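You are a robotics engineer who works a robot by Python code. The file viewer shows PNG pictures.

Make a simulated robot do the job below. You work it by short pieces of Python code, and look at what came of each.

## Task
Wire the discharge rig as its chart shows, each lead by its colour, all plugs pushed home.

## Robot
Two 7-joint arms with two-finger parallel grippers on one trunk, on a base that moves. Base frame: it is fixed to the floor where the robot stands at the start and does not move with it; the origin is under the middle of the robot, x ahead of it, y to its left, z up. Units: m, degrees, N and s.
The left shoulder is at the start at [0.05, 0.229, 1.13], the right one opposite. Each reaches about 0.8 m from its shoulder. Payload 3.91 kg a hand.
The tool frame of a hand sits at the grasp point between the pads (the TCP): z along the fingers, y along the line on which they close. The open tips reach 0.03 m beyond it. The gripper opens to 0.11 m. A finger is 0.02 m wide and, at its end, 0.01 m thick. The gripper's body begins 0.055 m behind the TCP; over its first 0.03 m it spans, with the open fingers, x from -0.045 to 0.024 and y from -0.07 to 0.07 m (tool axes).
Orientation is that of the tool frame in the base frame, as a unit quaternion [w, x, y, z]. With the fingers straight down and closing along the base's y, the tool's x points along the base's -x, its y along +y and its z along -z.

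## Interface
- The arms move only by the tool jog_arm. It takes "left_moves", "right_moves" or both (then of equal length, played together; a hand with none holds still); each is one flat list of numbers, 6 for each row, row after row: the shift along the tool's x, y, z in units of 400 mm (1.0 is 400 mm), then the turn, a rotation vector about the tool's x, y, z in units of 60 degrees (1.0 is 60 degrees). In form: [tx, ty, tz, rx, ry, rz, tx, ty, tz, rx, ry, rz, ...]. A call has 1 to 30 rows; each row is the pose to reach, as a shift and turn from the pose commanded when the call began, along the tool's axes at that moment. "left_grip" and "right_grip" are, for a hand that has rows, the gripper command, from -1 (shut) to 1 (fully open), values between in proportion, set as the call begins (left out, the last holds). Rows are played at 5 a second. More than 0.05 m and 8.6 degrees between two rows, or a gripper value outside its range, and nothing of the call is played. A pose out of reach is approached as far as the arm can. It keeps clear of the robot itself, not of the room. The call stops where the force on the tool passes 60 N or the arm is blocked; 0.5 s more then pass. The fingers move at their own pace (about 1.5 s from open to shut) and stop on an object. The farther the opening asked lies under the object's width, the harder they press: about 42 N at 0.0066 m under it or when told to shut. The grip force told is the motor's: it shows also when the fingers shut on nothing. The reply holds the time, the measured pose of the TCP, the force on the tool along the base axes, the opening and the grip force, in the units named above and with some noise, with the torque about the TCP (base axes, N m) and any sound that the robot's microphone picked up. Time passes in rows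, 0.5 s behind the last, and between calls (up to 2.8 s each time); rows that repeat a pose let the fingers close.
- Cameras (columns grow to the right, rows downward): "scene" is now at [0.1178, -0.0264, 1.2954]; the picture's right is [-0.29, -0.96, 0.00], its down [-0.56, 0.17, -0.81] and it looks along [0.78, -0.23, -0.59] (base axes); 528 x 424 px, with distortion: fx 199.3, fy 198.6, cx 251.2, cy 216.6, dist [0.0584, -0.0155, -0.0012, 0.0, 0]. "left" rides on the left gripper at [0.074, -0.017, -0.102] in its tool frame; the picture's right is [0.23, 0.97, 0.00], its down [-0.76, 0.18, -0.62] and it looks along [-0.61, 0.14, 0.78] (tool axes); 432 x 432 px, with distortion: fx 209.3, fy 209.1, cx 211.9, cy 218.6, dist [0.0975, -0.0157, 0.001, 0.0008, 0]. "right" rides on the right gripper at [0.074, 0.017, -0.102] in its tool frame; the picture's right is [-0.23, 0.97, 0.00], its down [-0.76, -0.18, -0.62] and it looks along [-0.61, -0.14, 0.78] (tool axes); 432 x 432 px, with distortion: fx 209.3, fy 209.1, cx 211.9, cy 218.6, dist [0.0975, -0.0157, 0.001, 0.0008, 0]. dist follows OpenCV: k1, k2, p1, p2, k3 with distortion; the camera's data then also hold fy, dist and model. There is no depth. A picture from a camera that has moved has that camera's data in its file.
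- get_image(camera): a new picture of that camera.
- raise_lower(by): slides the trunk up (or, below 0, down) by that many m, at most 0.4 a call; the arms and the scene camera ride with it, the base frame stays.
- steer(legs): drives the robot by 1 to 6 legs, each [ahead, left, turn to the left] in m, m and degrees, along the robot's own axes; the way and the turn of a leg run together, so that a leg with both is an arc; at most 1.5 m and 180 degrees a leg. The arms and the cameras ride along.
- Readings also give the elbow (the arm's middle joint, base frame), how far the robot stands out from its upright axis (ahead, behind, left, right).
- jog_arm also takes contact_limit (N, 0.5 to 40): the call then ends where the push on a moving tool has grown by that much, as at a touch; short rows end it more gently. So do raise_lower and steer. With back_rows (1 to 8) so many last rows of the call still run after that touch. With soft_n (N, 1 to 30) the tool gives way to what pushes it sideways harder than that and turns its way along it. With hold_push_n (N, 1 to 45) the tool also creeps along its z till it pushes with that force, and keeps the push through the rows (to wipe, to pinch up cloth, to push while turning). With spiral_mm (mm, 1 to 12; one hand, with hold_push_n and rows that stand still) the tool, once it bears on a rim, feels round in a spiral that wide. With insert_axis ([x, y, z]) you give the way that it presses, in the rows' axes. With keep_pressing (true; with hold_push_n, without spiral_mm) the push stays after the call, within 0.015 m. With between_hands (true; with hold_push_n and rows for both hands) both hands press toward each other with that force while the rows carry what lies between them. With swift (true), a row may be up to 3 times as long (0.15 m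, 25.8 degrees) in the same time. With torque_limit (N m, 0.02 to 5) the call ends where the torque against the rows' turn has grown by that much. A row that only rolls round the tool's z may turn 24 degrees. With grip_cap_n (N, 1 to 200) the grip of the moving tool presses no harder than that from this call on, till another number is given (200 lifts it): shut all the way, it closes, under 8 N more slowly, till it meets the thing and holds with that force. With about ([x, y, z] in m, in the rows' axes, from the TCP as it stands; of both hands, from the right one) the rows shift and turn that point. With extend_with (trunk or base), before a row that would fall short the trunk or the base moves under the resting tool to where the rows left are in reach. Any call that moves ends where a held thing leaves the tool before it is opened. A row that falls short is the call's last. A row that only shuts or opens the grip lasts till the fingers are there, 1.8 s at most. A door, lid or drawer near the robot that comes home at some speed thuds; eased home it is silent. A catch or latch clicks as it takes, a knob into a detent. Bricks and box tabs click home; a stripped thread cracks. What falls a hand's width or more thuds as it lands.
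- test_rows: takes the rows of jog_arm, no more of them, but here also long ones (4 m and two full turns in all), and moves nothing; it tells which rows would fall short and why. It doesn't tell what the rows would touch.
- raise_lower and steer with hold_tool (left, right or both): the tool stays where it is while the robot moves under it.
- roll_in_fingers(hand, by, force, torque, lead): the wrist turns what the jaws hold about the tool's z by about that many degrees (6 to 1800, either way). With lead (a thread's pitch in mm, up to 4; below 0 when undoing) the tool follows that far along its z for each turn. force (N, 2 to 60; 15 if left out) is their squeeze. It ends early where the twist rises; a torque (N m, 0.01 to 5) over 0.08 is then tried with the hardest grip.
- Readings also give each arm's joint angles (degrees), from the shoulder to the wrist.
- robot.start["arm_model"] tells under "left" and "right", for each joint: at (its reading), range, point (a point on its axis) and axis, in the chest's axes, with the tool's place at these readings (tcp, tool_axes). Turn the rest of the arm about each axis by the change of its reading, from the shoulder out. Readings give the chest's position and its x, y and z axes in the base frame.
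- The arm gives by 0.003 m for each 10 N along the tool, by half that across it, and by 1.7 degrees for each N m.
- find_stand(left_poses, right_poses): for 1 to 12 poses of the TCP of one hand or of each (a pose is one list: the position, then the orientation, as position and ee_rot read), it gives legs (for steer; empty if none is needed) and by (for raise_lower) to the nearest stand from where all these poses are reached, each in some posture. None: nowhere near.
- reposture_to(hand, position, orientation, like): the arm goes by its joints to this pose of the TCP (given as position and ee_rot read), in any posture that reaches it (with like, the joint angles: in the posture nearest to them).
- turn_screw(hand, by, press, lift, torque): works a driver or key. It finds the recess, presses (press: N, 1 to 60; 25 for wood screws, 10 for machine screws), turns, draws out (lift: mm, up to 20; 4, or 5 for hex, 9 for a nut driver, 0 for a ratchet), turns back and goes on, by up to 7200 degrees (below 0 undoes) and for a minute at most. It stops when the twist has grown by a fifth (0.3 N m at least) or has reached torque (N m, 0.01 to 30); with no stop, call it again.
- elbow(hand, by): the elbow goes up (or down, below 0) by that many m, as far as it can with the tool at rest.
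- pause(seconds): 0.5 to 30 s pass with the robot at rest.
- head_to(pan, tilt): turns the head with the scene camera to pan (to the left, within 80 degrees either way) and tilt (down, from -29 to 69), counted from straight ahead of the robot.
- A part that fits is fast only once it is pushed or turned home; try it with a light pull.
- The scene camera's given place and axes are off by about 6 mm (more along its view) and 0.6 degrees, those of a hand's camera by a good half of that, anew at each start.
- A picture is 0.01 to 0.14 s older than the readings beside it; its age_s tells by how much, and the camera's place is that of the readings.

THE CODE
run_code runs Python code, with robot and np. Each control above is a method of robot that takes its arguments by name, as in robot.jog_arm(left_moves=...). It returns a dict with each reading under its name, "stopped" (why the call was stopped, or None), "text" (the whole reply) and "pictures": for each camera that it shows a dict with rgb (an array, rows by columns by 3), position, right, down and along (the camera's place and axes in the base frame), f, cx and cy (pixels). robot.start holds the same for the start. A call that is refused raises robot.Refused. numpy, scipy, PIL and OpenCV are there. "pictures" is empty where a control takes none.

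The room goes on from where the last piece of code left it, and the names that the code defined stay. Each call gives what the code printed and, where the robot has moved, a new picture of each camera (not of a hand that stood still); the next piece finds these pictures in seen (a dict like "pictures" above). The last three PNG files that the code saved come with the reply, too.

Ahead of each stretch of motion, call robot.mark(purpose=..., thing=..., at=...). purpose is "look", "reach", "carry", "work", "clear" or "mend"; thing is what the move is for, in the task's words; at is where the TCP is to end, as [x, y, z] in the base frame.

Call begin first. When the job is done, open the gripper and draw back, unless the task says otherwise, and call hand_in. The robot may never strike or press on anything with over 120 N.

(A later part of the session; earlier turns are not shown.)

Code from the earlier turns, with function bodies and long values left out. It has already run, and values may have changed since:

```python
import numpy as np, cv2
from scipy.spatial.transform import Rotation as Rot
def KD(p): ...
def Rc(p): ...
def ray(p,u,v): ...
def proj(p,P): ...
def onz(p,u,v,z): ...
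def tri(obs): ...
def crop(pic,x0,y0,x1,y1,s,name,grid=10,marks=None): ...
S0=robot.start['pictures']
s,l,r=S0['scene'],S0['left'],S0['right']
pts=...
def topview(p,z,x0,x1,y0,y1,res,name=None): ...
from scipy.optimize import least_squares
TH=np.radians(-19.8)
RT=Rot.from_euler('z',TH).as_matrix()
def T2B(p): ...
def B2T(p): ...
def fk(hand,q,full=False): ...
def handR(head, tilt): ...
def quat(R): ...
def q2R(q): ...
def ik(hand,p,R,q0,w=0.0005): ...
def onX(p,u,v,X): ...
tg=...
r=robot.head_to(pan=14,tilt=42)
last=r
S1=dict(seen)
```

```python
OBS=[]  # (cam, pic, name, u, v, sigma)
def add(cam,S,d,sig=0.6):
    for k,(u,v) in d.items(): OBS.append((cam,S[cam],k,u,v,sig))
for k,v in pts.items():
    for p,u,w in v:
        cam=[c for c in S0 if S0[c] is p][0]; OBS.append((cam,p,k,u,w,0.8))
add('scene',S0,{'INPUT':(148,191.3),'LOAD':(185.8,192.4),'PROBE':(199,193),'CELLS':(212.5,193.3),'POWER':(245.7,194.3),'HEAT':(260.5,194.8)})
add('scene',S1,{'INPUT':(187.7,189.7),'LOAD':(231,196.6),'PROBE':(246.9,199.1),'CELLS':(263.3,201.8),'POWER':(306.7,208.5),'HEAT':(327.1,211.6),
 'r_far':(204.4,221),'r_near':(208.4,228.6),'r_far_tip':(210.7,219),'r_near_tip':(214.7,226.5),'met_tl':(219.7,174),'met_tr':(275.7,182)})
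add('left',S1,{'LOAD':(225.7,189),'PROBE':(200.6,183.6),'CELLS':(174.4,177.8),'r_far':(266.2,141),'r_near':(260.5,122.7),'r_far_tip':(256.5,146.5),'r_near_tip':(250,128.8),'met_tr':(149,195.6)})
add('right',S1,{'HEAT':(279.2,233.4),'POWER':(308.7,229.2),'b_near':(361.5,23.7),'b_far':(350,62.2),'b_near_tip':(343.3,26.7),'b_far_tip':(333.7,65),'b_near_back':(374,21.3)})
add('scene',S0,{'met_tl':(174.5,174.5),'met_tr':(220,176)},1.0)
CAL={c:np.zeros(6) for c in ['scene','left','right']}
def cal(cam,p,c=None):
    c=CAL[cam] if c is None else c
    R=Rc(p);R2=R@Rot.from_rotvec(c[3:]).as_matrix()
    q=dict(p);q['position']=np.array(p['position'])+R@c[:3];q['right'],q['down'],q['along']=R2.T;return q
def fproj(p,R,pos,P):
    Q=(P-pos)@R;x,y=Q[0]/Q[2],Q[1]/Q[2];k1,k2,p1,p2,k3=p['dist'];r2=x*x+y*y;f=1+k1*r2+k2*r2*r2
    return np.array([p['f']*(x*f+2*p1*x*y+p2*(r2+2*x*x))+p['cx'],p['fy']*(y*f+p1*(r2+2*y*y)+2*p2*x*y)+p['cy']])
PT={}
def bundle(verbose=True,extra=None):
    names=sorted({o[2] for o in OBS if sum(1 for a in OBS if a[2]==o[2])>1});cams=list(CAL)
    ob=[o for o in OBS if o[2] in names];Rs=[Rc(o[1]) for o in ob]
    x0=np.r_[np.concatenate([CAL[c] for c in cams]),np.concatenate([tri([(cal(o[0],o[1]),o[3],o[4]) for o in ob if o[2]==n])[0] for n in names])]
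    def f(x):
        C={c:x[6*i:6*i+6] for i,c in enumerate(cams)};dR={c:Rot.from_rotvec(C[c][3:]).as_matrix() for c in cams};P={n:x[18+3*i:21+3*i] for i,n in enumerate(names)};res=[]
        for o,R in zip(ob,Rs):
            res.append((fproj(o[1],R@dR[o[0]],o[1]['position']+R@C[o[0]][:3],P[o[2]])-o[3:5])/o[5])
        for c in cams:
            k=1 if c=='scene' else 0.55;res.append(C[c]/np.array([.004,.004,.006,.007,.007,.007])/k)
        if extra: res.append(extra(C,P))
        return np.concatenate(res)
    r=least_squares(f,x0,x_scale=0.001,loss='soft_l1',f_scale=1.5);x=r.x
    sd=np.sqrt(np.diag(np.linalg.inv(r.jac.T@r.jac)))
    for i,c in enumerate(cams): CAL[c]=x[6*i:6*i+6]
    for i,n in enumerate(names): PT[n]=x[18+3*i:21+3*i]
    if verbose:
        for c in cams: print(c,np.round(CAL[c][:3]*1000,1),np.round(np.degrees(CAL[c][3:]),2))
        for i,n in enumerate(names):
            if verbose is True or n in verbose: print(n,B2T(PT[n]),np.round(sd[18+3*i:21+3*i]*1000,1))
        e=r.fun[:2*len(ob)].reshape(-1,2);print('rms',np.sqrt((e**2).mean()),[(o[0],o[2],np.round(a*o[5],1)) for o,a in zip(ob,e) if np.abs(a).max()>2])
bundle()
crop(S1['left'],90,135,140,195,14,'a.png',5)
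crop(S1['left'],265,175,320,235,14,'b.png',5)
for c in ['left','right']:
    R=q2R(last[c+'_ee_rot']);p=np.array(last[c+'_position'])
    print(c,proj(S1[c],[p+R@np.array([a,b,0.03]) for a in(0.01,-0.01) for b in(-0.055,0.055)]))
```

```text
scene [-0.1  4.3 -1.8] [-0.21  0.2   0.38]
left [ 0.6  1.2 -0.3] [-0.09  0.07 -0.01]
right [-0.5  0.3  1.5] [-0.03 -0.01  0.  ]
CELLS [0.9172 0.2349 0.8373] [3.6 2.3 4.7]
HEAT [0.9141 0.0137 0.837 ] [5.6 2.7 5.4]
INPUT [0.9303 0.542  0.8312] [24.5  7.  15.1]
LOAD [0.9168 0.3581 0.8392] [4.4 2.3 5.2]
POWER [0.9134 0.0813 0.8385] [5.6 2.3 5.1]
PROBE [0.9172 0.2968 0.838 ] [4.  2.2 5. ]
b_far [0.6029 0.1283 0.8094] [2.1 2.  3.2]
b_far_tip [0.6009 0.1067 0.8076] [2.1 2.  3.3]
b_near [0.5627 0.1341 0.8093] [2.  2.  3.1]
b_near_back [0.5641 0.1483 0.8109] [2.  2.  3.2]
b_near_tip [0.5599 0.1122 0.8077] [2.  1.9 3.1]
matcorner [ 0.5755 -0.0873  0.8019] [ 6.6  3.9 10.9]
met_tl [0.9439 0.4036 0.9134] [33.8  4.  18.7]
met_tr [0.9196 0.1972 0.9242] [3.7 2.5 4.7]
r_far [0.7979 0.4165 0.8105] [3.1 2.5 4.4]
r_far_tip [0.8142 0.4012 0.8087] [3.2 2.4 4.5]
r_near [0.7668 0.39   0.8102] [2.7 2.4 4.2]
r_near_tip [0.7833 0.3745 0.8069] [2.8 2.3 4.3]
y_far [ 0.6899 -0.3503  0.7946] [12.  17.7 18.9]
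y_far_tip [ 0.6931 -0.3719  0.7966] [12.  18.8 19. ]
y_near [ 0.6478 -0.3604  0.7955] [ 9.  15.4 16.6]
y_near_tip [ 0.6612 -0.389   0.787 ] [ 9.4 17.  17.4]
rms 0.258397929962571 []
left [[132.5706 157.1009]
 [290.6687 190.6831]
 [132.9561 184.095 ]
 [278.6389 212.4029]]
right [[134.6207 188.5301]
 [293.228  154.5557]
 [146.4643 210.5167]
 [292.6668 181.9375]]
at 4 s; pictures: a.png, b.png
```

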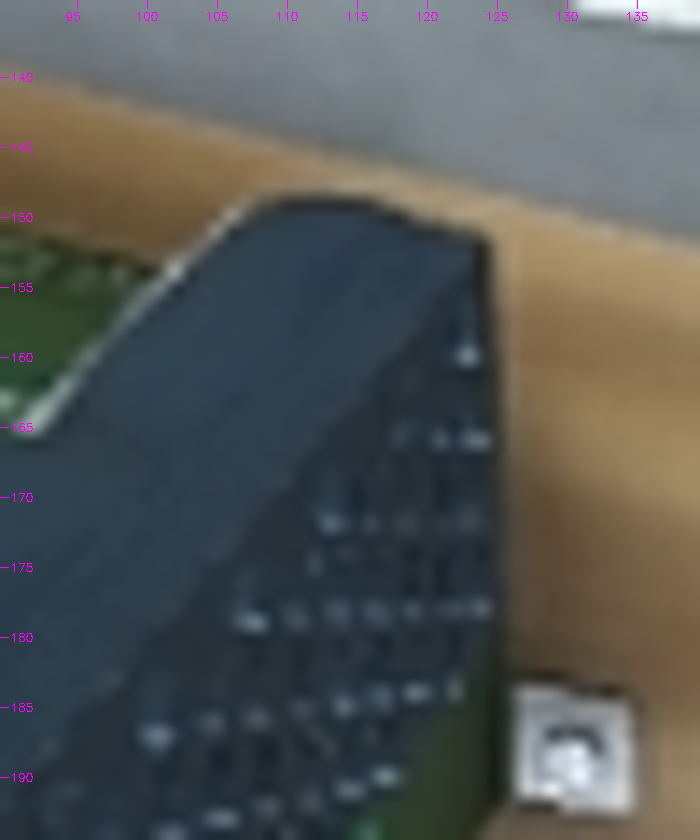

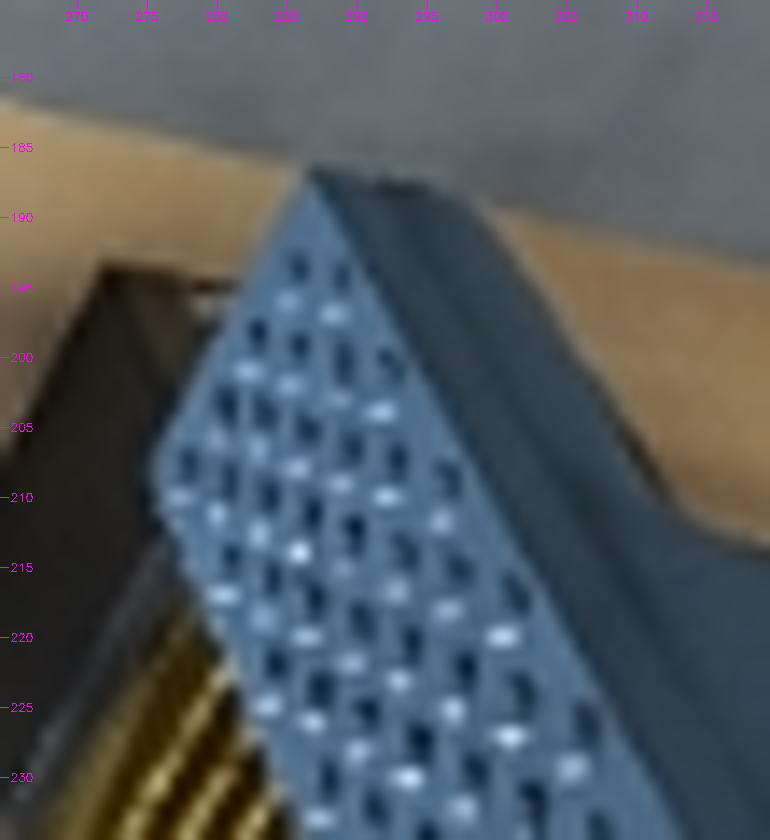

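```python
from scipy.interpolate import CubicSpline, PchipInterpolator
from scipy.spatial.transform import Slerp
crop(S1['right'],115,175,160,225,14,'a.png',5)
crop(S1['right'],280,140,325,195,14,'b.png',5)
# nominal camera-in-tool
CT={}
for c in ['left','right']:
    Rs=[];ps=[]
    for S,rd in ((S0,robot.start),(S1,last)):
        R=q2R(rd[c+'_ee_rot']);p=np.array(rd[c+'_position'])
        Rs.append(R.T@Rc(S[c]));ps.append(R.T@(S[c]['position']-p))
    CT[c]=(Rot.from_matrix(Rs).mean().as_matrix(),np.mean(ps,0));print(c,ps,CT[c][0].T)
def pose(hand,rd=None):
    rd=rd or last;return np.array(rd[hand+'_position']),q2R(rd[hand+'_ee_rot'])
def plan(p0,R0,wps,vmax=0.04,wmax=7.5,nmin=3):
    # wps: list of (pos,R); smooth path with eased ends
    P=np.array([p0]+[w[0] for w in wps]);Rl=Rot.from_matrix([R0]+[w[1] for w in wps])
    d=np.maximum(np.linalg.norm(np.diff(P,axis=0),axis=1)/vmax,np.degrees((Rl[1:]*Rl[:-1].inv()).magnitude())/wmax)+1e-6
    s=np.r_[0,np.cumsum(d)];f=PchipInterpolator(s,P) if len(P)>2 else (lambda t:P[0]+np.outer(t/s[-1],P[1]-P[0]));sl=Slerp(s,Rl)
    n=max(nmin,int(np.ceil(s[-1]))+2)
    while True:
        k=np.arange(n)+0.5;v=np.minimum(1,np.minimum(k,n-k)/2.5);t=np.cumsum(v)/v.sum()*s[-1];t=np.minimum(t,s[-1])
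        pp=f(t);rr=sl(t);al=Rot.concatenate([Rl[0],rr])
        if np.linalg.norm(np.diff(np.vstack([p0,pp]),axis=0),axis=1).max()<0.048 and np.degrees((al[1:]*al[:-1].inv()).magnitude()).max()<8.3: break
        n+=1
    return list(zip(pp,rr.as_matrix()))
def rows(p0,R0,path):
    out=[]
    for p,R in path: out+=list(R0.T@(p-p0)/0.4)+list(np.degrees(Rot.from_matrix(R0.T@R).as_rotvec())/60)
    return [float(x) for x in out]
def brief(r,hand):
    p,R=pose(hand,r);x=B2T(R[:,0])
    print('t',r['time'],'stop',r['stopped'],'T',B2T(p),'head %.1f tilt %.1f'%(np.degrees(np.arctan2(x[1],x[0])),np.degrees(np.arcsin(x[2]))),'F_T',np.round(B2T(r[hand+'_wrist_force']),1),'open',r[hand+'_opening'],r[hand+'_grip_force'],'q',r[hand+'_joint angles'])
    ex=[l for l in r['text'].split('\n') if not l.startswith(('time','left_','right_','trunk travel','robot x','stands out','chest','head pan'))]
    if ex: print('  ',ex)
def move(hand,wps,grip=None,test=False,vmax=0.04,wmax=7.5,hold=0,nmin=3,**kw):
    global last
    p0,R0=pose(hand);path=plan(p0,R0,wps,vmax,wmax,nmin);path+=[path[-1]]*hold
    a={hand+'_moves':rows(p0,R0,path)}
    if test: print(len(path),robot.test_rows(**a)['text']);return
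    if grip is not None: a[hand+'_grip']=float(grip/0.055-1)
    last=robot.jog_arm(**a,**kw);brief(last,hand);return last
def HR(head,tilt=35): return handR(head+np.degrees(TH),tilt)
def grasp_pose(cT,head,zt,tilt=35):
    # cT: middle of plug body (bench frame); the lowest finger corner 1.5 mm over the bench, the contact 3.5 mm behind the middle
    R=HR(head,tilt);f=np.array([np.cos(np.radians(head)),np.sin(np.radians(head)),0])
    p=np.array([cT[0],cT[1],zt+0.0318])-f*(0.011+0.0035)
    return T2B(p),R
gp,gR=grasp_pose([0.7979,0.4165],-43,0.803)
move('left',[(gp+[0,0,0.06],gR)],test=True)
```

```text
left [array([ 0.0743, -0.0162, -0.1018]), array([ 0.0747, -0.018 , -0.1011])] [[ 0.2255  0.9742  0.0002]
 [-0.7609  0.1763 -0.6245]
 [-0.6084  0.1407  0.781 ]]
right [array([ 0.0742,  0.0157, -0.1029]), array([ 0.073 ,  0.0166, -0.1023])] [[-0.2251  0.9743  0.    ]
 [-0.7634 -0.1763 -0.6214]
 [-0.6054 -0.1399  0.7835]]
21 every row is in reach
at 4 s; pictures: scene, a.png, b.png
```

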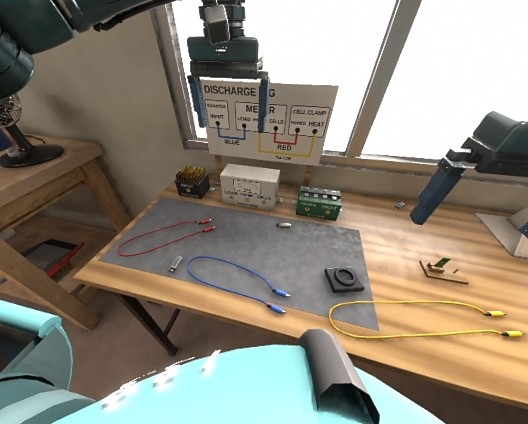

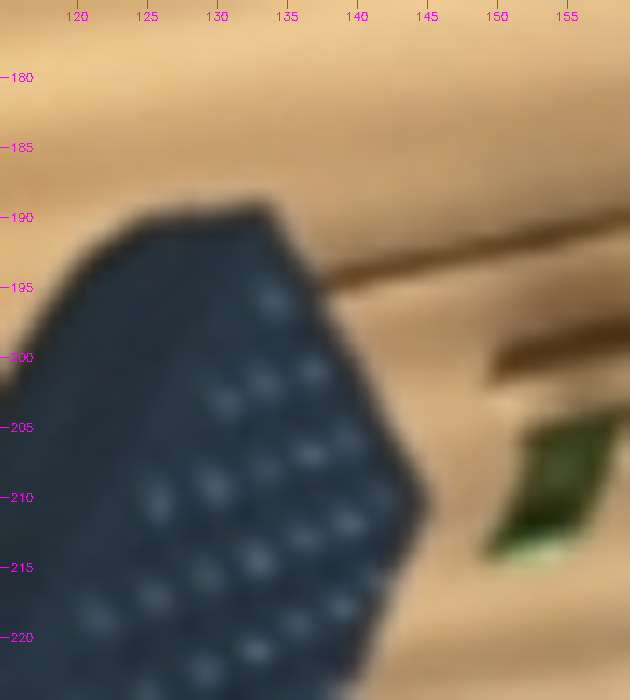

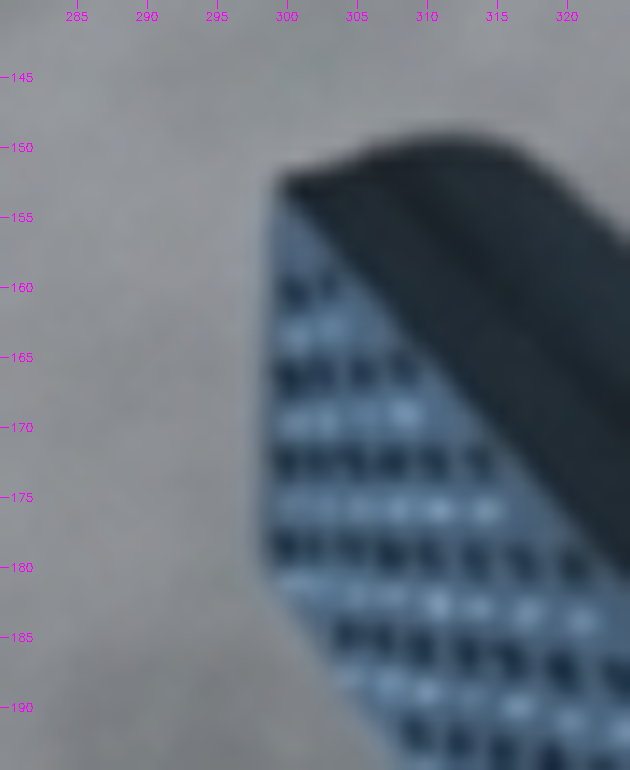

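```python
FING={'left':{(1,-1):(124.3,151.8),(1,1):(286.7,186.4),(-1,-1):(125.2,179.5),(-1,1):(275.2,208.7)},
      'right':{(1,-1):(133.7,188.8),(1,1):(298.8,152),(-1,-1):(145.2,210.7),(-1,1):(297.7,180)}}
FG=np.array([0.0,0.01,0.055,0.03])
def fing_res(C,P):
    def g(fg):
        res=[]
        for c in FING:
            R,t=CT[c];t=np.array([0.074,-0.017 if c=='left' else 0.017,-0.102])
            R2=R@Rot.from_rotvec(C[c][3:]).as_matrix();t2=t+R@C[c][:3]
            for (a,b),uv in FING[c].items():
                res.append((fproj(S0[c],R2,t2,np.array([fg[0]+a*fg[1],b*fg[2],fg[3]]))-uv)/0.6)
        res.append((fg-[0,0.01,0.055,0.03])/np.array([0.0005,0.001,0.0015,0.001]))
        return np.concatenate(res)
    global FG
    x=np.array([0,0.01,0.055,0.03]);r0=g(x);J=np.stack([(g(x+1e-5*e)-r0)/1e-5 for e in np.eye(4)],1)
    dx=-np.linalg.lstsq(J,r0,rcond=None)[0];FG=x+dx
    return r0+J@dx
bundle(['r_far','r_far_tip','CELLS','b_near'],fing_res);print(FG)
c=B2T(PT['r_far']);d=B2T(PT['r_far_tip'])-c;hd=np.degrees(np.arctan2(d[1],d[0]));print(hd)
gp,gR=grasp_pose(c,hd,c[2]-0.007)
robot.mark(purpose="reach",thing="red lead, first plug",at=gp.tolist())
move('left',[(gp+[0,0,0.055],gR)],grip=0.032)
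```

```text
scene [-0.5  3.6 -1.6] [-0.28  0.16  0.37]
left [3.4 1.6 0.3] [-0.14 -0.08 -0.05]
right [-2.   1.4  3.1] [0.09 0.14 0.17]
CELLS [0.9188 0.2364 0.8357] [3.2 1.7 4.6]
b_near [0.564  0.135  0.8075] [1.5 1.2 2.9]
r_far [0.799  0.4184 0.8094] [2.6 1.7 4.2]
r_far_tip [0.8153 0.4031 0.8076] [2.7 1.6 4.3]
rms 0.2661911476893002 []
[0.     0.0099 0.0562 0.03  ]
-43.234611716403776
t 8.3 stop None T [0.7885 0.428  0.889 ] head -43.4 tilt 35.1 F_T [ 0.4 -0.8  0.5] open 0.0317 0.0 q [96.9, 62.2, -115.2, 90.8, -71.6, 38.0, -25.7]
   ["left joints allow a turn about the tool's z of: [150.0, -210.0]"]
at 8 s; pictures: scene, left
```

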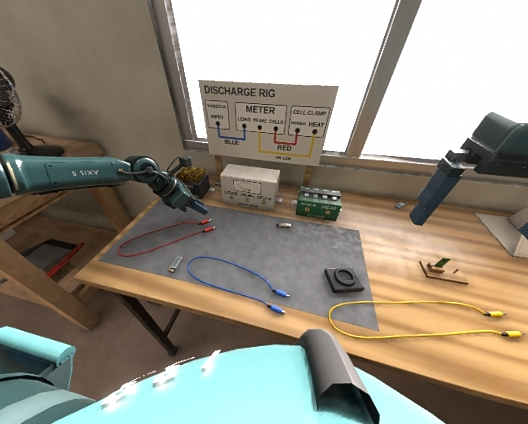

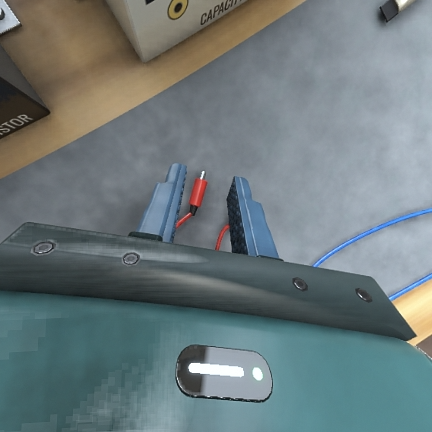

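```python
S2=dict(seen);rd2=last
P=cal('left',S2['left'])
m=proj(P,[PT['r_far'],PT['r_far_tip'],PT['LOAD']]);print(m)
crop(S2['left'],160,150,260,240,10,'a.png',5,m)
crop(S2['left'],130,0,230,70,10,'b.png',5,m)
crop(S1['left'],240,105,290,155,18,'c.png',5)
```

```text
[[199.54   192.2674]
 [203.4738 169.7192]
 [179.9595   8.1868]]
at 8 s; pictures: a.png, b.png, c.png
```

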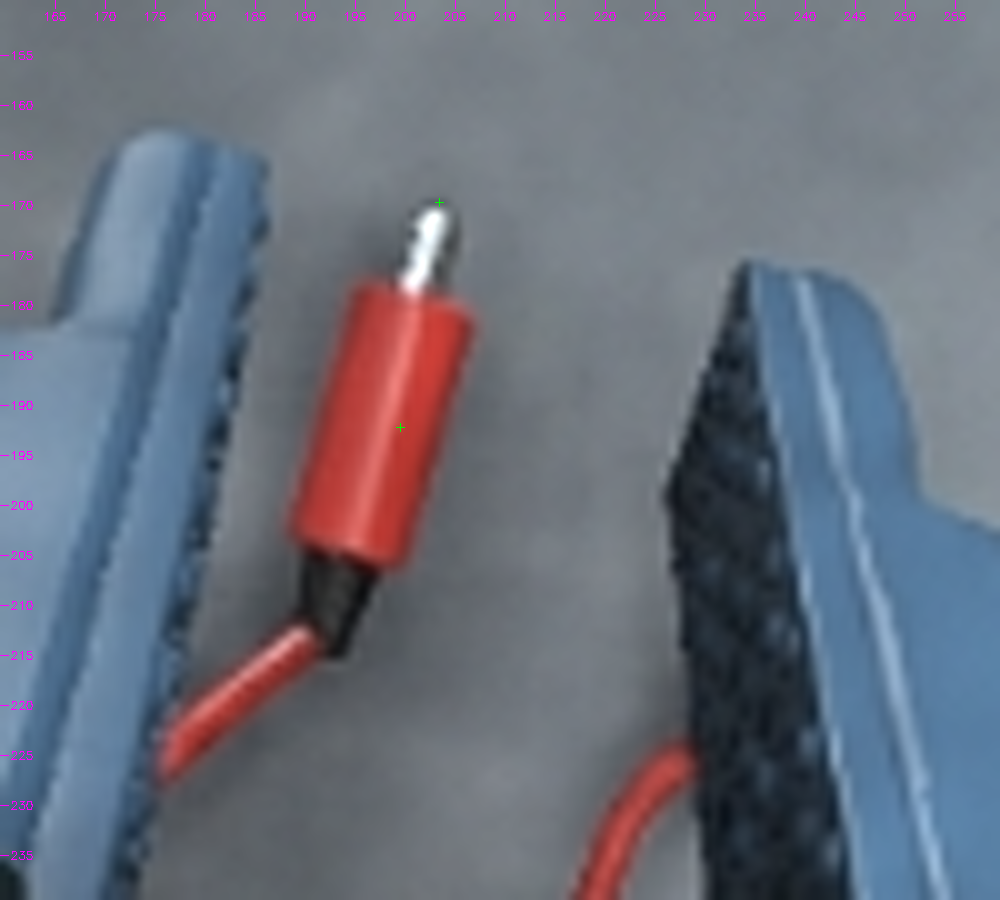

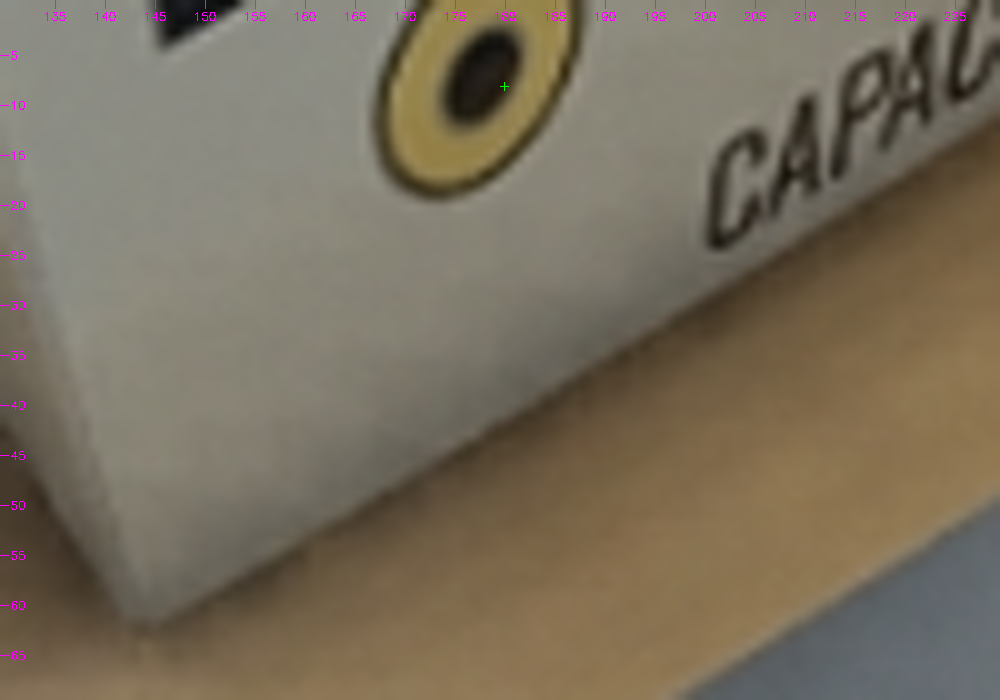

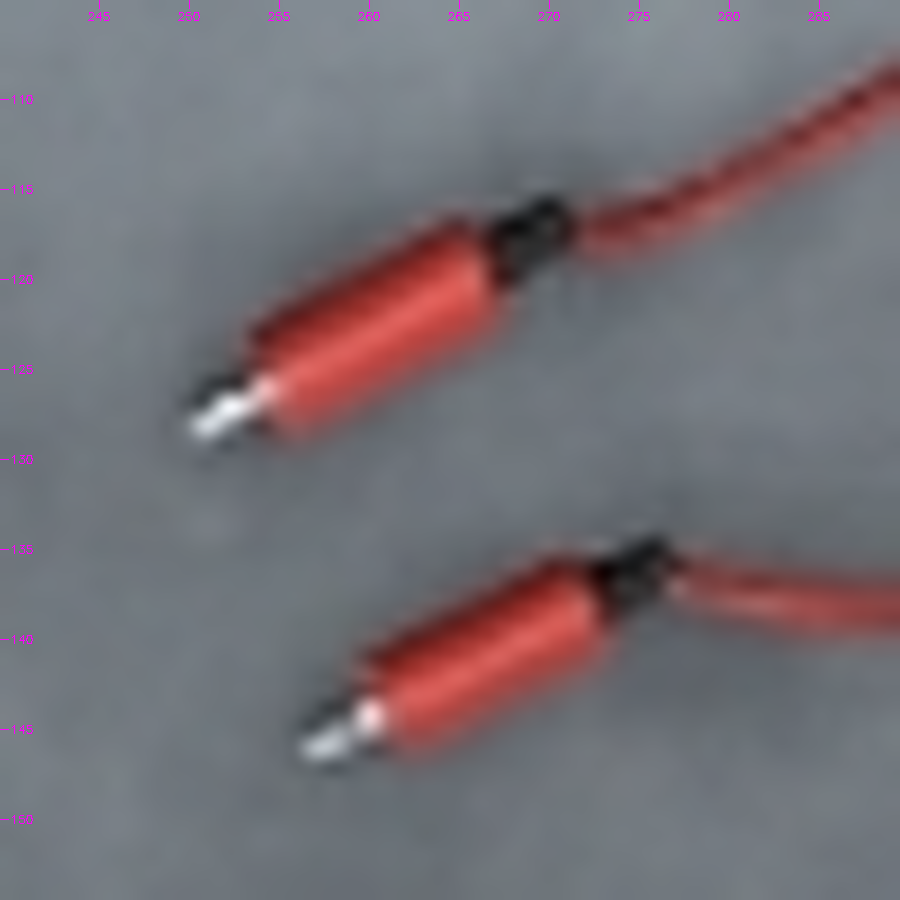

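```python
add('left',S2,{'r_far':(197.8,191.9),'r_far_tip':(203.3,170),'LOAD':(177.7,7.3),'met_bl':(144.3,62.5),'res_br':(50,111.5)},0.5)
add('left',S1,{'met_bl':(238.7,185.5),'res_br':(272,193.3)})
add('scene',S1,{'met_bl':(223.3,202.7),'res_br':(200.7,198.3)},0.8)
bundle(['r_far','r_far_tip','r_near','r_near_tip','CELLS','LOAD','PROBE','met_bl','res_br','b_near','b_far'],fing_res);print(FG)
P=cal('left',S2['left']);z=PT['r_far'][2]
a=B2T(onz(P,200.9,179.3,z));b=B2T(onz(P,194.3,204.7,z));print(a,b,np.linalg.norm(a-b),np.degrees(np.arctan2(*(a-b)[1::-1])))
print(np.linalg.norm(onz(P,195,178.3,z)-onz(P,207,181.2,z)))
```

```text
scene [-0.7  3.5 -1.5] [-0.28  0.16  0.36]
left [3.3 1.5 0.7] [-0.18 -0.05 -0.03]
right [-2.1  1.4  3.5] [0.09 0.16 0.2 ]
CELLS [0.9193 0.2367 0.8354] [2.9 1.6 4.3]
LOAD [0.92   0.3608 0.8363] [1.1 1.2 2.4]
PROBE [0.9193 0.2989 0.836 ] [3.3 1.4 4.5]
b_far [0.6049 0.1294 0.8069] [1.3 1.1 2.7]
b_near [0.5644 0.1354 0.8069] [1.2 1.  2.6]
met_bl [0.9216 0.3969 0.8014] [1.8 1.3 3.7]
r_far [0.8001 0.4195 0.8079] [0.5 0.7 2.5]
r_far_tip [0.8151 0.4034 0.8079] [0.6 0.7 2.5]
r_near [0.7683 0.3922 0.8086] [1.8 1.2 3.6]
r_near_tip [0.7849 0.3768 0.8053] [1.9 1.2 3.7]
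res_br [0.9222 0.4883 0.8048] [3.6 0.8 5.8]
rms 0.2716915104635909 []
[-0.      0.0099  0.056   0.03  ]
[0.8088 0.4103 0.8079] [0.7915 0.4293 0.8079] 0.025679684713162485 -47.64612900884463
0.012041935129145977
at 8 s; pictures: none, as the robot has not moved
```

```python
def line(hand,p1,R1,steps,grip=None,**kw):
    # rows along a straight line; steps = fractions of the way
    global last
    p0,R0=pose(hand);sl=Slerp([0,1],Rot.from_matrix([R0,R1]))
    path=[(p0+(p1-p0)*t,sl(min(1,max(0,t))).as_matrix()) for t in steps]
    a={hand+'_moves':rows(p0,R0,path)}
    if grip is not None: a[hand+'_grip']=float(grip/0.055-1)
    last=robot.jog_arm(**a,**kw);brief(last,hand);return last
c=(a+b)/2
gp,gR=grasp_pose(c,-47.5,0.8015)
p0,R0=pose('left')
path=plan(p0,R0,[(gp+[0,0,0.006],gR)],vmax=0.012)+[(gp+[0,0,dz],gR) for dz in (0.004,0.0025,0.001,0,-0.001,-0.002,-0.003,-0.003)]
last=robot.jog_arm(left_moves=rows(p0,R0,path),contact_limit=3);brief(last,'left');print(B2T(gp))
```

```text
t 12.3 stop None T [0.7896 0.4314 0.8311] head -47.4 tilt 35.0 F_T [-0.2 -1.   0.1] open 0.0317 0.1 q [86.6, 59.2, -112.2, 83.9, -65.7, 34.4, -38.8]
   ["left joints allow a turn about the tool's z of: [130.0, -230.0]"]
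[0.7903 0.4305 0.8333]
at 12 s; pictures: scene, left
```

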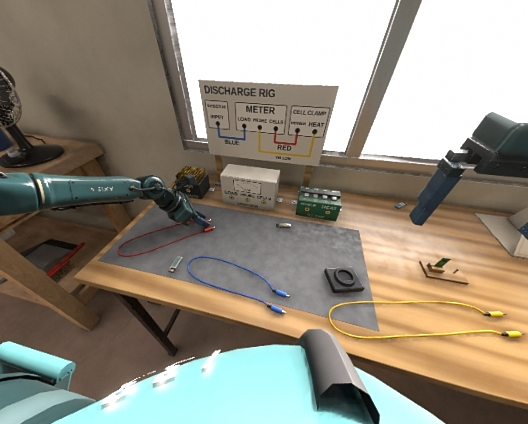

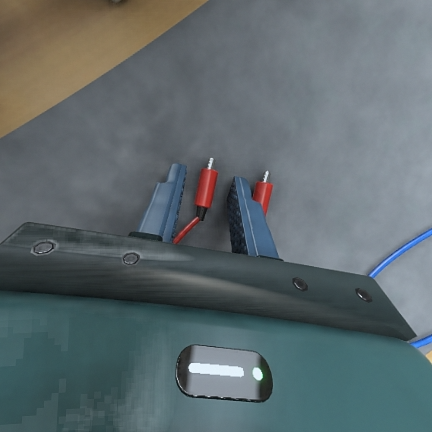

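```python
S3=dict(seen);rd3=last
P=cal('left',S3['left'])
m=proj(P,[PT['r_far'],PT['r_far_tip'],PT['r_near_tip']]);print(m)
crop(S3['left'],170,145,285,235,10,'a.png',5,m)
```

```text
[[207.9573 186.9933]
 [213.5501 155.5011]
 [266.4378 169.2236]]
at 12 s; pictures: a.png
```

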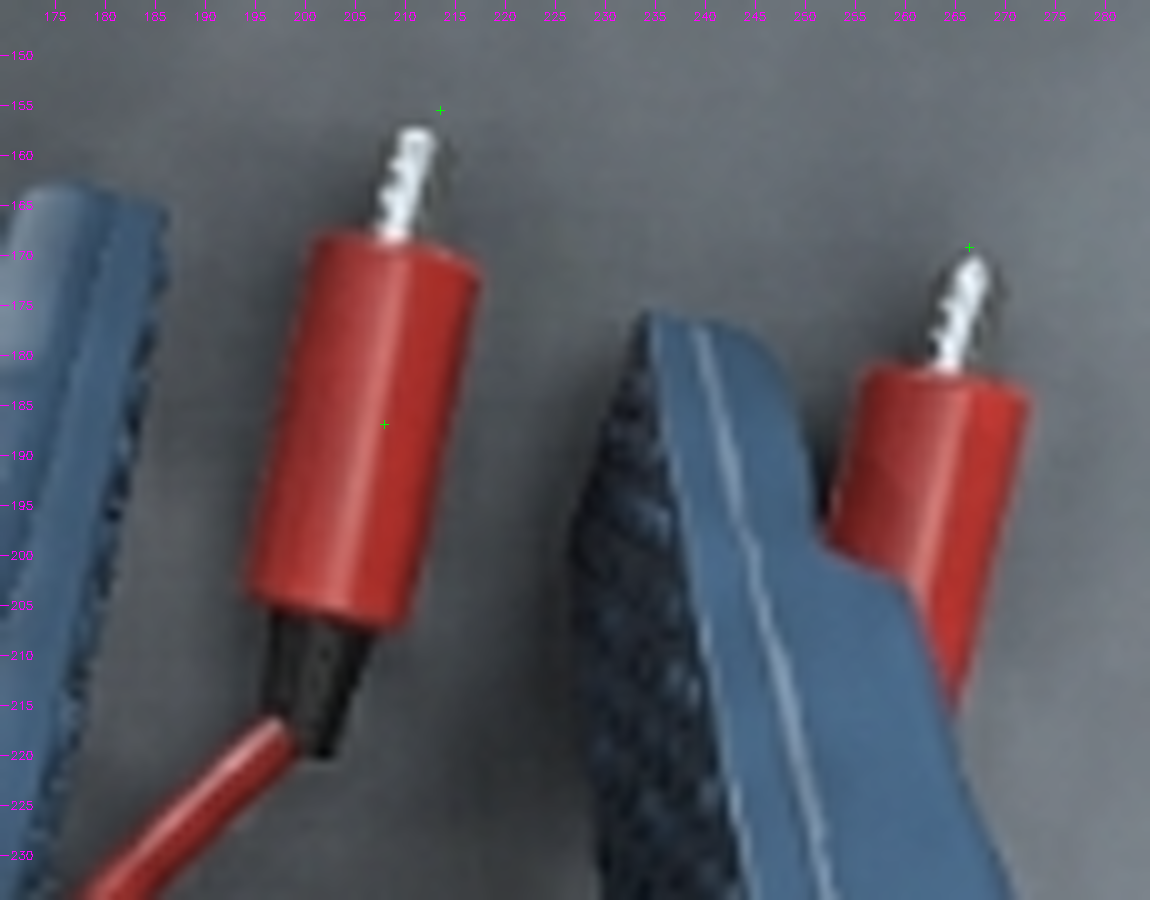

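```python
add('left',S3,{'r_far':(205.6,188),'r_far_tip':(211.7,157.3),'r_near_tip':(267.3,170.3)},0.6)
bundle(['r_far','r_far_tip','r_near','r_near_tip','CELLS','LOAD','PROBE','met_bl','res_br','b_near','b_far'],fing_res);print(FG)
p,R=pose('left');print(R.T@(PT['r_far']-p),R.T@(PT['r_far_tip']-p))
g=[robot.get_image(camera='left') for i in range(3)]
print(g[0].keys())
for x in g: print(x.get('left_position'),x['pictures']['left']['position'],x['pictures']['left']['along'])
print(last['left_position'],S3['left']['position'],S3['left']['along'])
```

```text
scene [-0.8  3.7 -1.8] [-0.27  0.17  0.35]
left [3.5 1.  0.3] [-0.25 -0.07 -0.02]
right [-2.1  1.1  3.2] [0.06 0.15 0.2 ]
CELLS [0.9192 0.2366 0.8355] [2.9 1.5 4.2]
LOAD [0.9202 0.3607 0.8366] [1.1 1.2 2.4]
PROBE [0.9194 0.2988 0.836 ] [3.3 1.4 4.4]
b_far [0.6046 0.1293 0.8072] [1.3 1.1 2.7]
b_near [0.5641 0.1353 0.8071] [1.2 1.  2.6]
met_bl [0.9218 0.3967 0.8018] [1.8 1.3 3.7]
r_far [0.8006 0.4201 0.8064] [0.5 0.7 2.4]
r_far_tip [0.8155 0.4039 0.8063] [0.5 0.7 2.4]
r_near [0.7682 0.3922 0.8087] [1.8 1.2 3.6]
r_near_tip [0.7842 0.3766 0.806 ] [0.6 0.7 2. ]
res_br [0.9224 0.4881 0.8052] [3.6 0.8 5.8]
rms 0.39747041107960146 []
[0.0002 0.01   0.0562 0.0304]
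[-0.0012 -0.0006  0.0293] [ 0.0167 -0.0005  0.042 ]
dict_keys(['stopped', 'text', 'taken', 'pictures'])
None [0.9066 0.1423 0.956 ] [-0.1506 -0.0098 -0.9886]
None [0.9066 0.1423 0.956 ] [-0.1506 -0.0098 -0.9886]
None [0.9066 0.1423 0.956 ] [-0.1506 -0.0098 -0.9886]
[0.889, 0.1384, 0.8311] [0.9066 0.1423 0.956 ] [-0.1506 -0.0098 -0.9886]
at 12 s; pictures: none, as the robot has not moved
```

```python
def grip(hand,w,n=1,**kw):
    global last
    last=robot.jog_arm(**{hand+'_moves':[0.0]*6*n,hand+'_grip':float(w/0.055-1)},**kw);brief(last,hand);return last
grip('left',0.0)
```

```text
t 13.1 stop None T [0.7895 0.4314 0.831 ] head -47.4 tilt 35.0 F_T [0.2 0.4 0.1] open 0.0108 42.4 q [86.6, 59.2, -112.2, 83.9, -65.7, 34.4, -38.8]
   ["left joints allow a turn about the tool's z of: [130.0, -230.0]"]
at 13 s; pictures: scene, left
```

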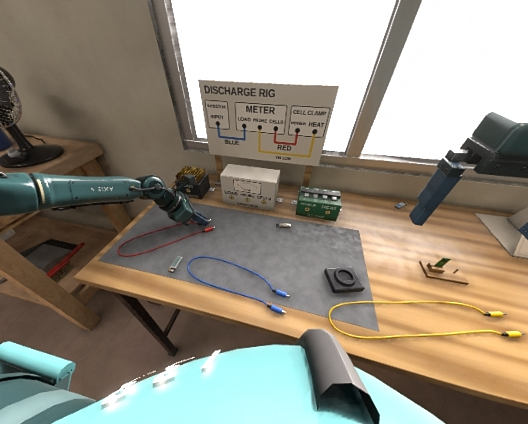

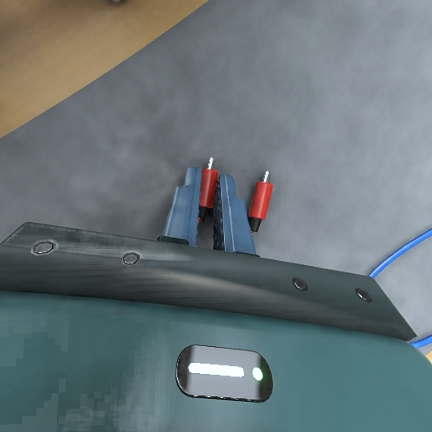

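```python
S4=dict(seen);rd4=last
P=cal('left',S4['left']);p,R=pose('left')
m=proj(P,[p+R@np.array([a,b,0.03]) for a in(0.01,-0.01) for b in(-0.0064,0.0064)]);print(m)
crop(S4['left'],175,145,245,230,12,'a.png',5,m)
```

```text
[[201.5229 171.3245]
 [219.8533 175.244 ]
 [196.2344 195.7763]
 [213.1419 199.0829]]
at 13 s; pictures: a.png
```

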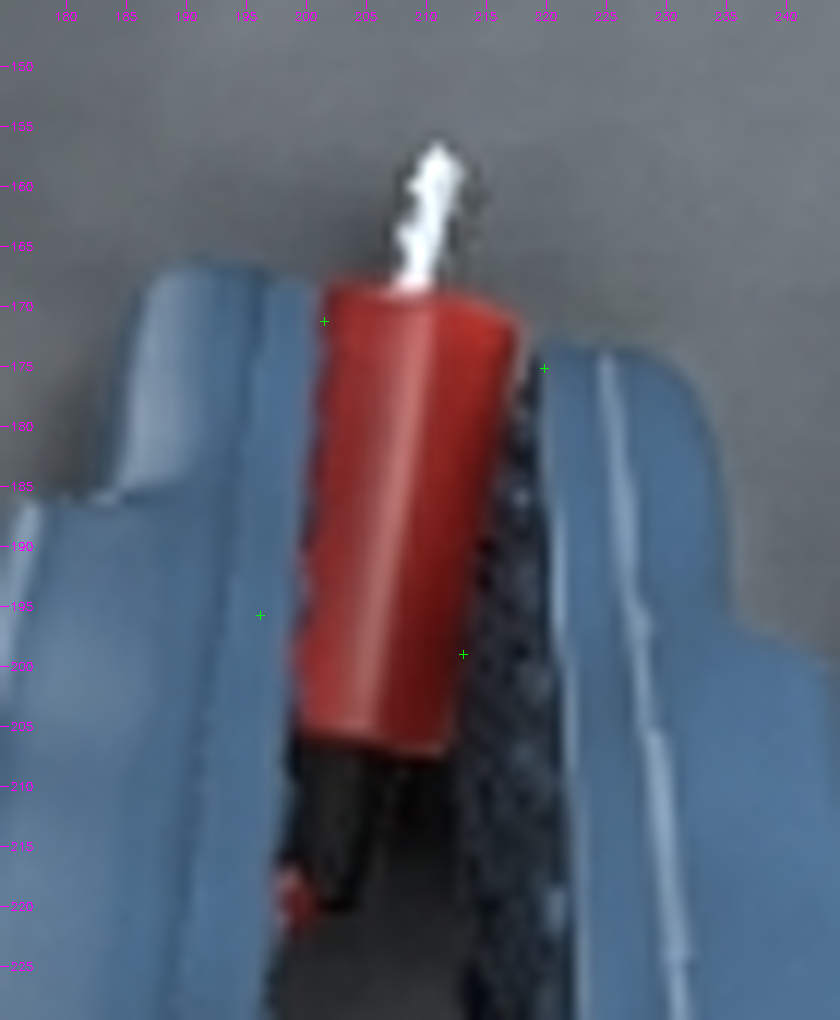

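```python
TIP=np.array([0.0167,0,0.042])
def tip_pose(tT,head=-0.3,tilt=35,tip=None):
    R=HR(head,tilt);return T2B(tT)-R@(TIP if tip is None else tip),R
pre=tip_pose([0.889,0.2367,0.8352])
wps=[(T2B([0.80,0.424,0.852]),HR(-46)),(T2B([0.835,0.395,0.864]),HR(-36)),(T2B([0.852,0.325,0.864]),HR(-18)),pre]
move('left',wps,test=True,vmax=0.025)
robot.mark(purpose="carry",thing="red lead to CELLS",at=pre[0].tolist())
move('left',wps,vmax=0.025)
```

```text
12 every row is in reach
t 15.8 stop None T [0.8523 0.2344 0.8596] head -0.4 tilt 35.1 F_T [-0.2  0.9  0.4] open 0.0108 42.2 q [93.5, 23.5, -116.5, 83.7, -121.8, 51.6, 77.9]
   ["left joints allow a turn about the tool's z of: [260.0, -130.0]"]
at 16 s; pictures: scene, left
```

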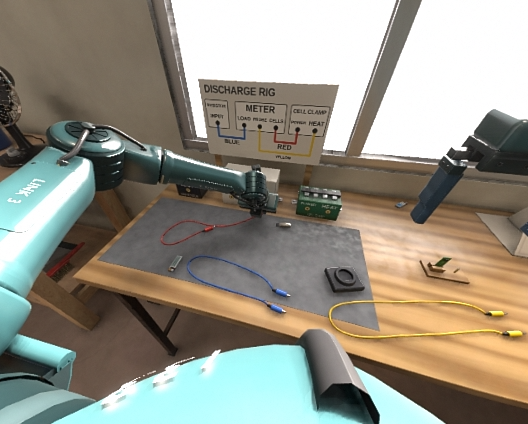

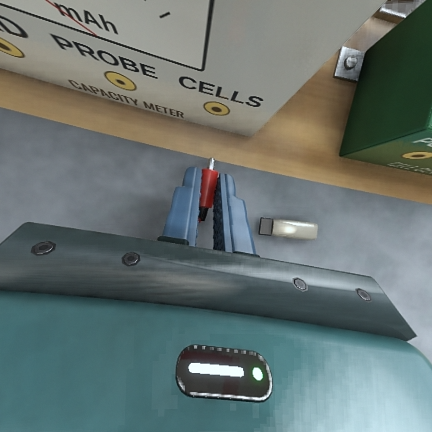

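```python
S5=dict(seen);rd5=last
P=cal('left',S5['left']);p,R=pose('left')
m=proj(P,[PT['CELLS'],PT['PROBE'],PT['LOAD'],PT['POWER'],p+R@TIP]);print(m)
crop(S5['left'],185,90,275,185,10,'a.png',5,m)
crop(S5['left'],0,25,150,105,8,'b.png',5,m)
crop(S5['left'],330,125,432,185,10,'c.png',5,m)
```

```text
[[218.6987 109.6581]
 [121.7618  82.6923]
 [  0.7661  44.963 ]
 [421.918  156.2604]
 [214.4083 154.442 ]]
at 16 s; pictures: a.png, b.png, c.png
```

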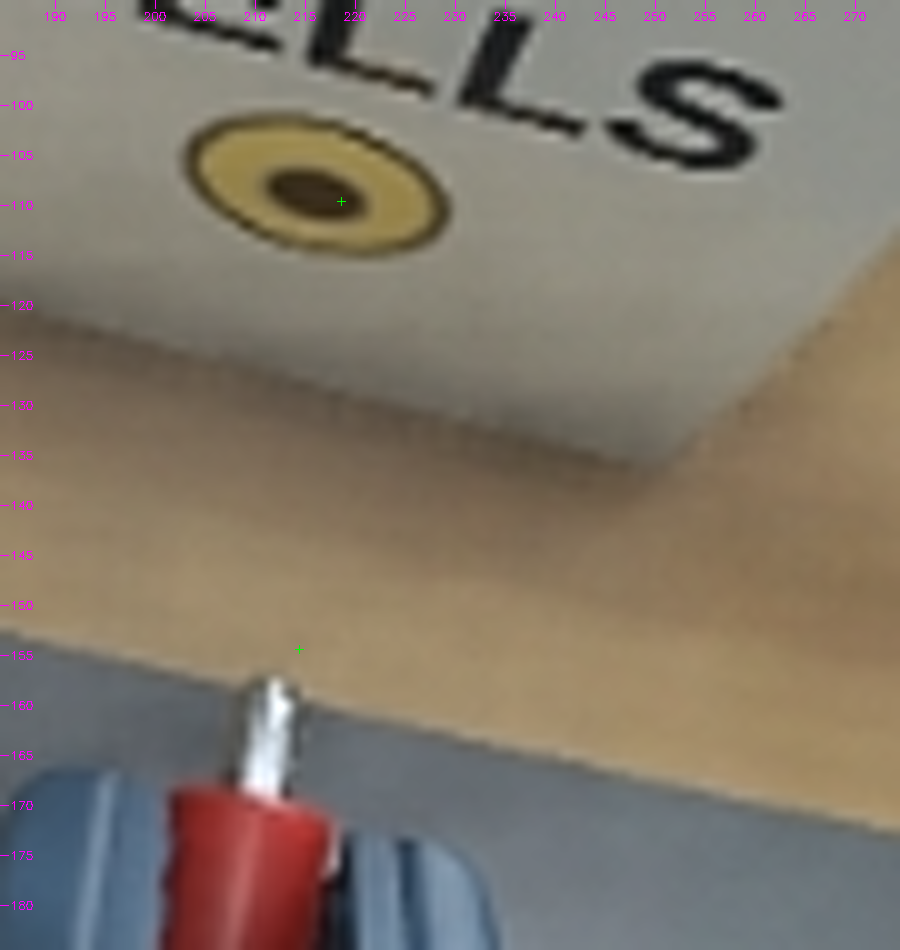

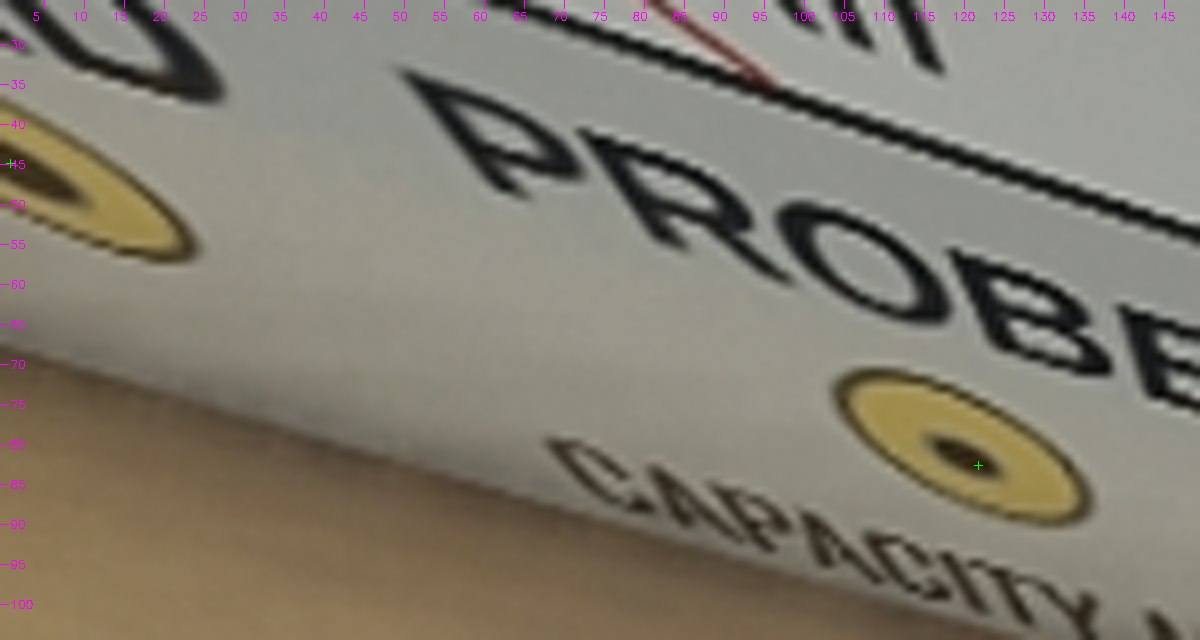

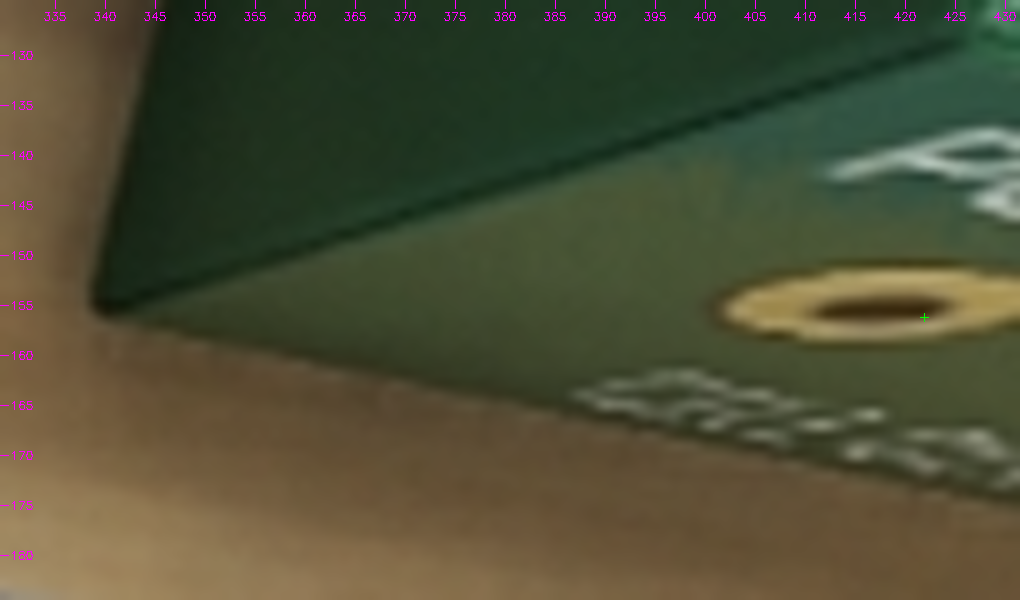

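```python
add('left',S5,{'CELLS':(216.2,108.9),'PROBE':(119.8,81.6),'LOAD':(2.5,46.3),'POWER':(417.5,155.2),'met_br':(250.7,136.5),'cell_bl':(339.5,156)},0.5)
add('left',S1,{'met_br':(161.7,168)},0.8); add('scene',S1,{'met_br':(274,209.8),'cell_bl':(295.6,214.3)},0.8)
add('right',S1,{'cell_bl':(318.5,218.7)},0.8)
PN={}
def rv(v): return Rot.from_rotvec(v).as_matrix()
def bundle(verbose=True,extra=fing_res):
    names=sorted({o[2] for o in OBS if sum(1 for a in OBS if a[2]==o[2])>1});cams=list(CAL)
    ob=[o for o in OBS if o[2] in names];Rs=[Rc(o[1]) for o in ob];ids=list(dict.fromkeys(id(o[1]) for o in ob));n0=18+3*len(names)
    x0=np.r_[np.concatenate([CAL[c] for c in cams]),np.concatenate([PT[n] if n in PT else tri([(cal(o[0],o[1]),o[3],o[4]) for o in ob if o[2]==n])[0] for n in names]),np.concatenate([PN.get(i,np.zeros(6)) for i in ids])]
    def f(x):
        C={c:x[6*i:6*i+6] for i,c in enumerate(cams)};P={n:x[18+3*i:21+3*i] for i,n in enumerate(names)};res=[]
        N={k:x[n0+6*i:n0+6*i+6] for i,k in enumerate(ids)};cache={}
        for o,R in zip(ob,Rs):
            k=id(o[1])
            if k not in cache:
                c=C[o[0]]+N[k];cache[k]=(R@rv(c[3:]),o[1]['position']+R@c[:3])
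            res.append((fproj(o[1],*cache[k],P[o[2]])-o[3:5])/o[5])
        for c in cams:
            k=1 if c=='scene' else 0.55;res.append(C[c]/np.array([.004,.004,.006,.007,.007,.007])/k)
        for k in ids: res.append(N[k]/np.array([.0006]*3+[.002]*3))
        if extra: res.append(extra(C,P))
        return np.concatenate(res)
    r=least_squares(f,x0,x_scale=0.001,loss='soft_l1',f_scale=2,max_nfev=15);x=r.x
    sd=np.sqrt(np.diag(np.linalg.inv(r.jac.T@r.jac)))
    for i,c in enumerate(cams): CAL[c]=x[6*i:6*i+6]
    for i,n in enumerate(names): PT[n]=x[18+3*i:21+3*i]
    for i,k in enumerate(ids): PN[k]=x[n0+6*i:n0+6*i+6]
    for c in cams: print(c,np.round(CAL[c][:3]*1000,1),np.round(np.degrees(CAL[c][3:]),2))
    for i,n in enumerate(names):
        if verbose is True or n in verbose: print(n,B2T(PT[n]),np.round(sd[18+3*i:21+3*i]*1000,1))
    e=r.fun[:2*len(ob)].reshape(-1,2);print('rms',np.sqrt((e**2).mean()),[(o[0],o[2],np.round(a*o[5],1)) for o,a in zip(ob,e) if np.abs(a).max()>1.6]);print(FG)
def cal2(cam,p): return cal(cam,p,CAL[cam]+PN.get(id(p),0))
bundle(['r_far','r_far_tip','r_near','r_near_tip','CELLS','LOAD','PROBE','POWER','HEAT','met_bl','met_br','cell_bl','b_near','b_far'])
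P=cal2('left',S5['left']);p,R=pose('left')
zt=p[2]-(rd4['left_position'][2]-PT['r_far_tip'][2])
print('tip',B2T(onz(P,212,157.3,zt)),'socket at that z',B2T(onz(P,216.2,108.9,zt)), 'tip in tool',R.T@(onz(P,212,157.3,zt)-p))
```

```text
scene [-0.1  3.1 -1.3] [-0.32  0.07  0.36]
left [3.2 1.5 0.3] [-0.16  0.01  0.  ]
right [-2.   1.3  3.3] [0.09 0.11 0.15]
CELLS [0.9202 0.2378 0.8339] [1.5 1.  3.6]
HEAT [0.9195 0.0146 0.8319] [5.2 2.3 5.1]
LOAD [0.9208 0.3609 0.8349] [0.7 0.7 1.8]
POWER [0.9186 0.0828 0.8336] [1.  1.5 2.3]
PROBE [0.9202 0.2999 0.8352] [1.7 0.8 3.4]
b_far [0.6045 0.1296 0.8067] [1.4 1.1 2.9]
b_near [0.564  0.1355 0.8067] [1.2 1.1 2.8]
cell_bl [0.9197 0.1174 0.7994] [1.  1.7 2.8]
met_bl [0.9216 0.3975 0.8012] [1.8 1.3 3.7]
met_br [0.9199 0.2018 0.8007] [1.6 2.  5.4]
r_far [0.8003 0.4203 0.8069] [0.6 0.7 2.4]
r_far_tip [0.815  0.4041 0.8071] [0.6 0.7 2.4]
r_near [0.7682 0.3928 0.8081] [1.8 1.2 3.6]
r_near_tip [0.7839 0.3765 0.8068] [0.7 0.8 2.1]
rms 0.31935684116723667 [('scene', 'met_br', array([-1.6,  0.5]))]
[0.0001 0.0099 0.0561 0.0301]
tip [0.8878 0.2351 0.8357] socket at that z [0.9194 0.238  0.8357] tip in tool [ 0.0153 -0.0009  0.0399]
at 16 s; pictures: none, as the robot has not moved
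```

```python
p,R=pose('left')
d=T2B(np.array([0.9200-0.003,0.238,0.8347])-np.array([0.8878,0.2351,0.8357]))
robot.mark(purpose="carry",thing="red lead to CELLS",at=(p+d).tolist())
move('left',[(p+d,R)],vmax=0.012)
S6=dict(seen)
crop(last['pictures']['left'] if 'left' in last['pictures'] else robot.get_image(camera='left')['pictures']['left'],170,120,260,200,10,'a.png',5)
```

```text
t 17.3 stop None T [0.8818 0.2377 0.8583] head -0.8 tilt 35.1 F_T [-0.3  0.2  0. ] open 0.0108 41.9 q [92.6, 20.5, -116.7, 74.7, -116.8, 48.2, 71.2]
   ["left joints allow a turn about the tool's z of: [250.0, -140.0]"]
at 17 s; pictures: scene, left, a.png
```

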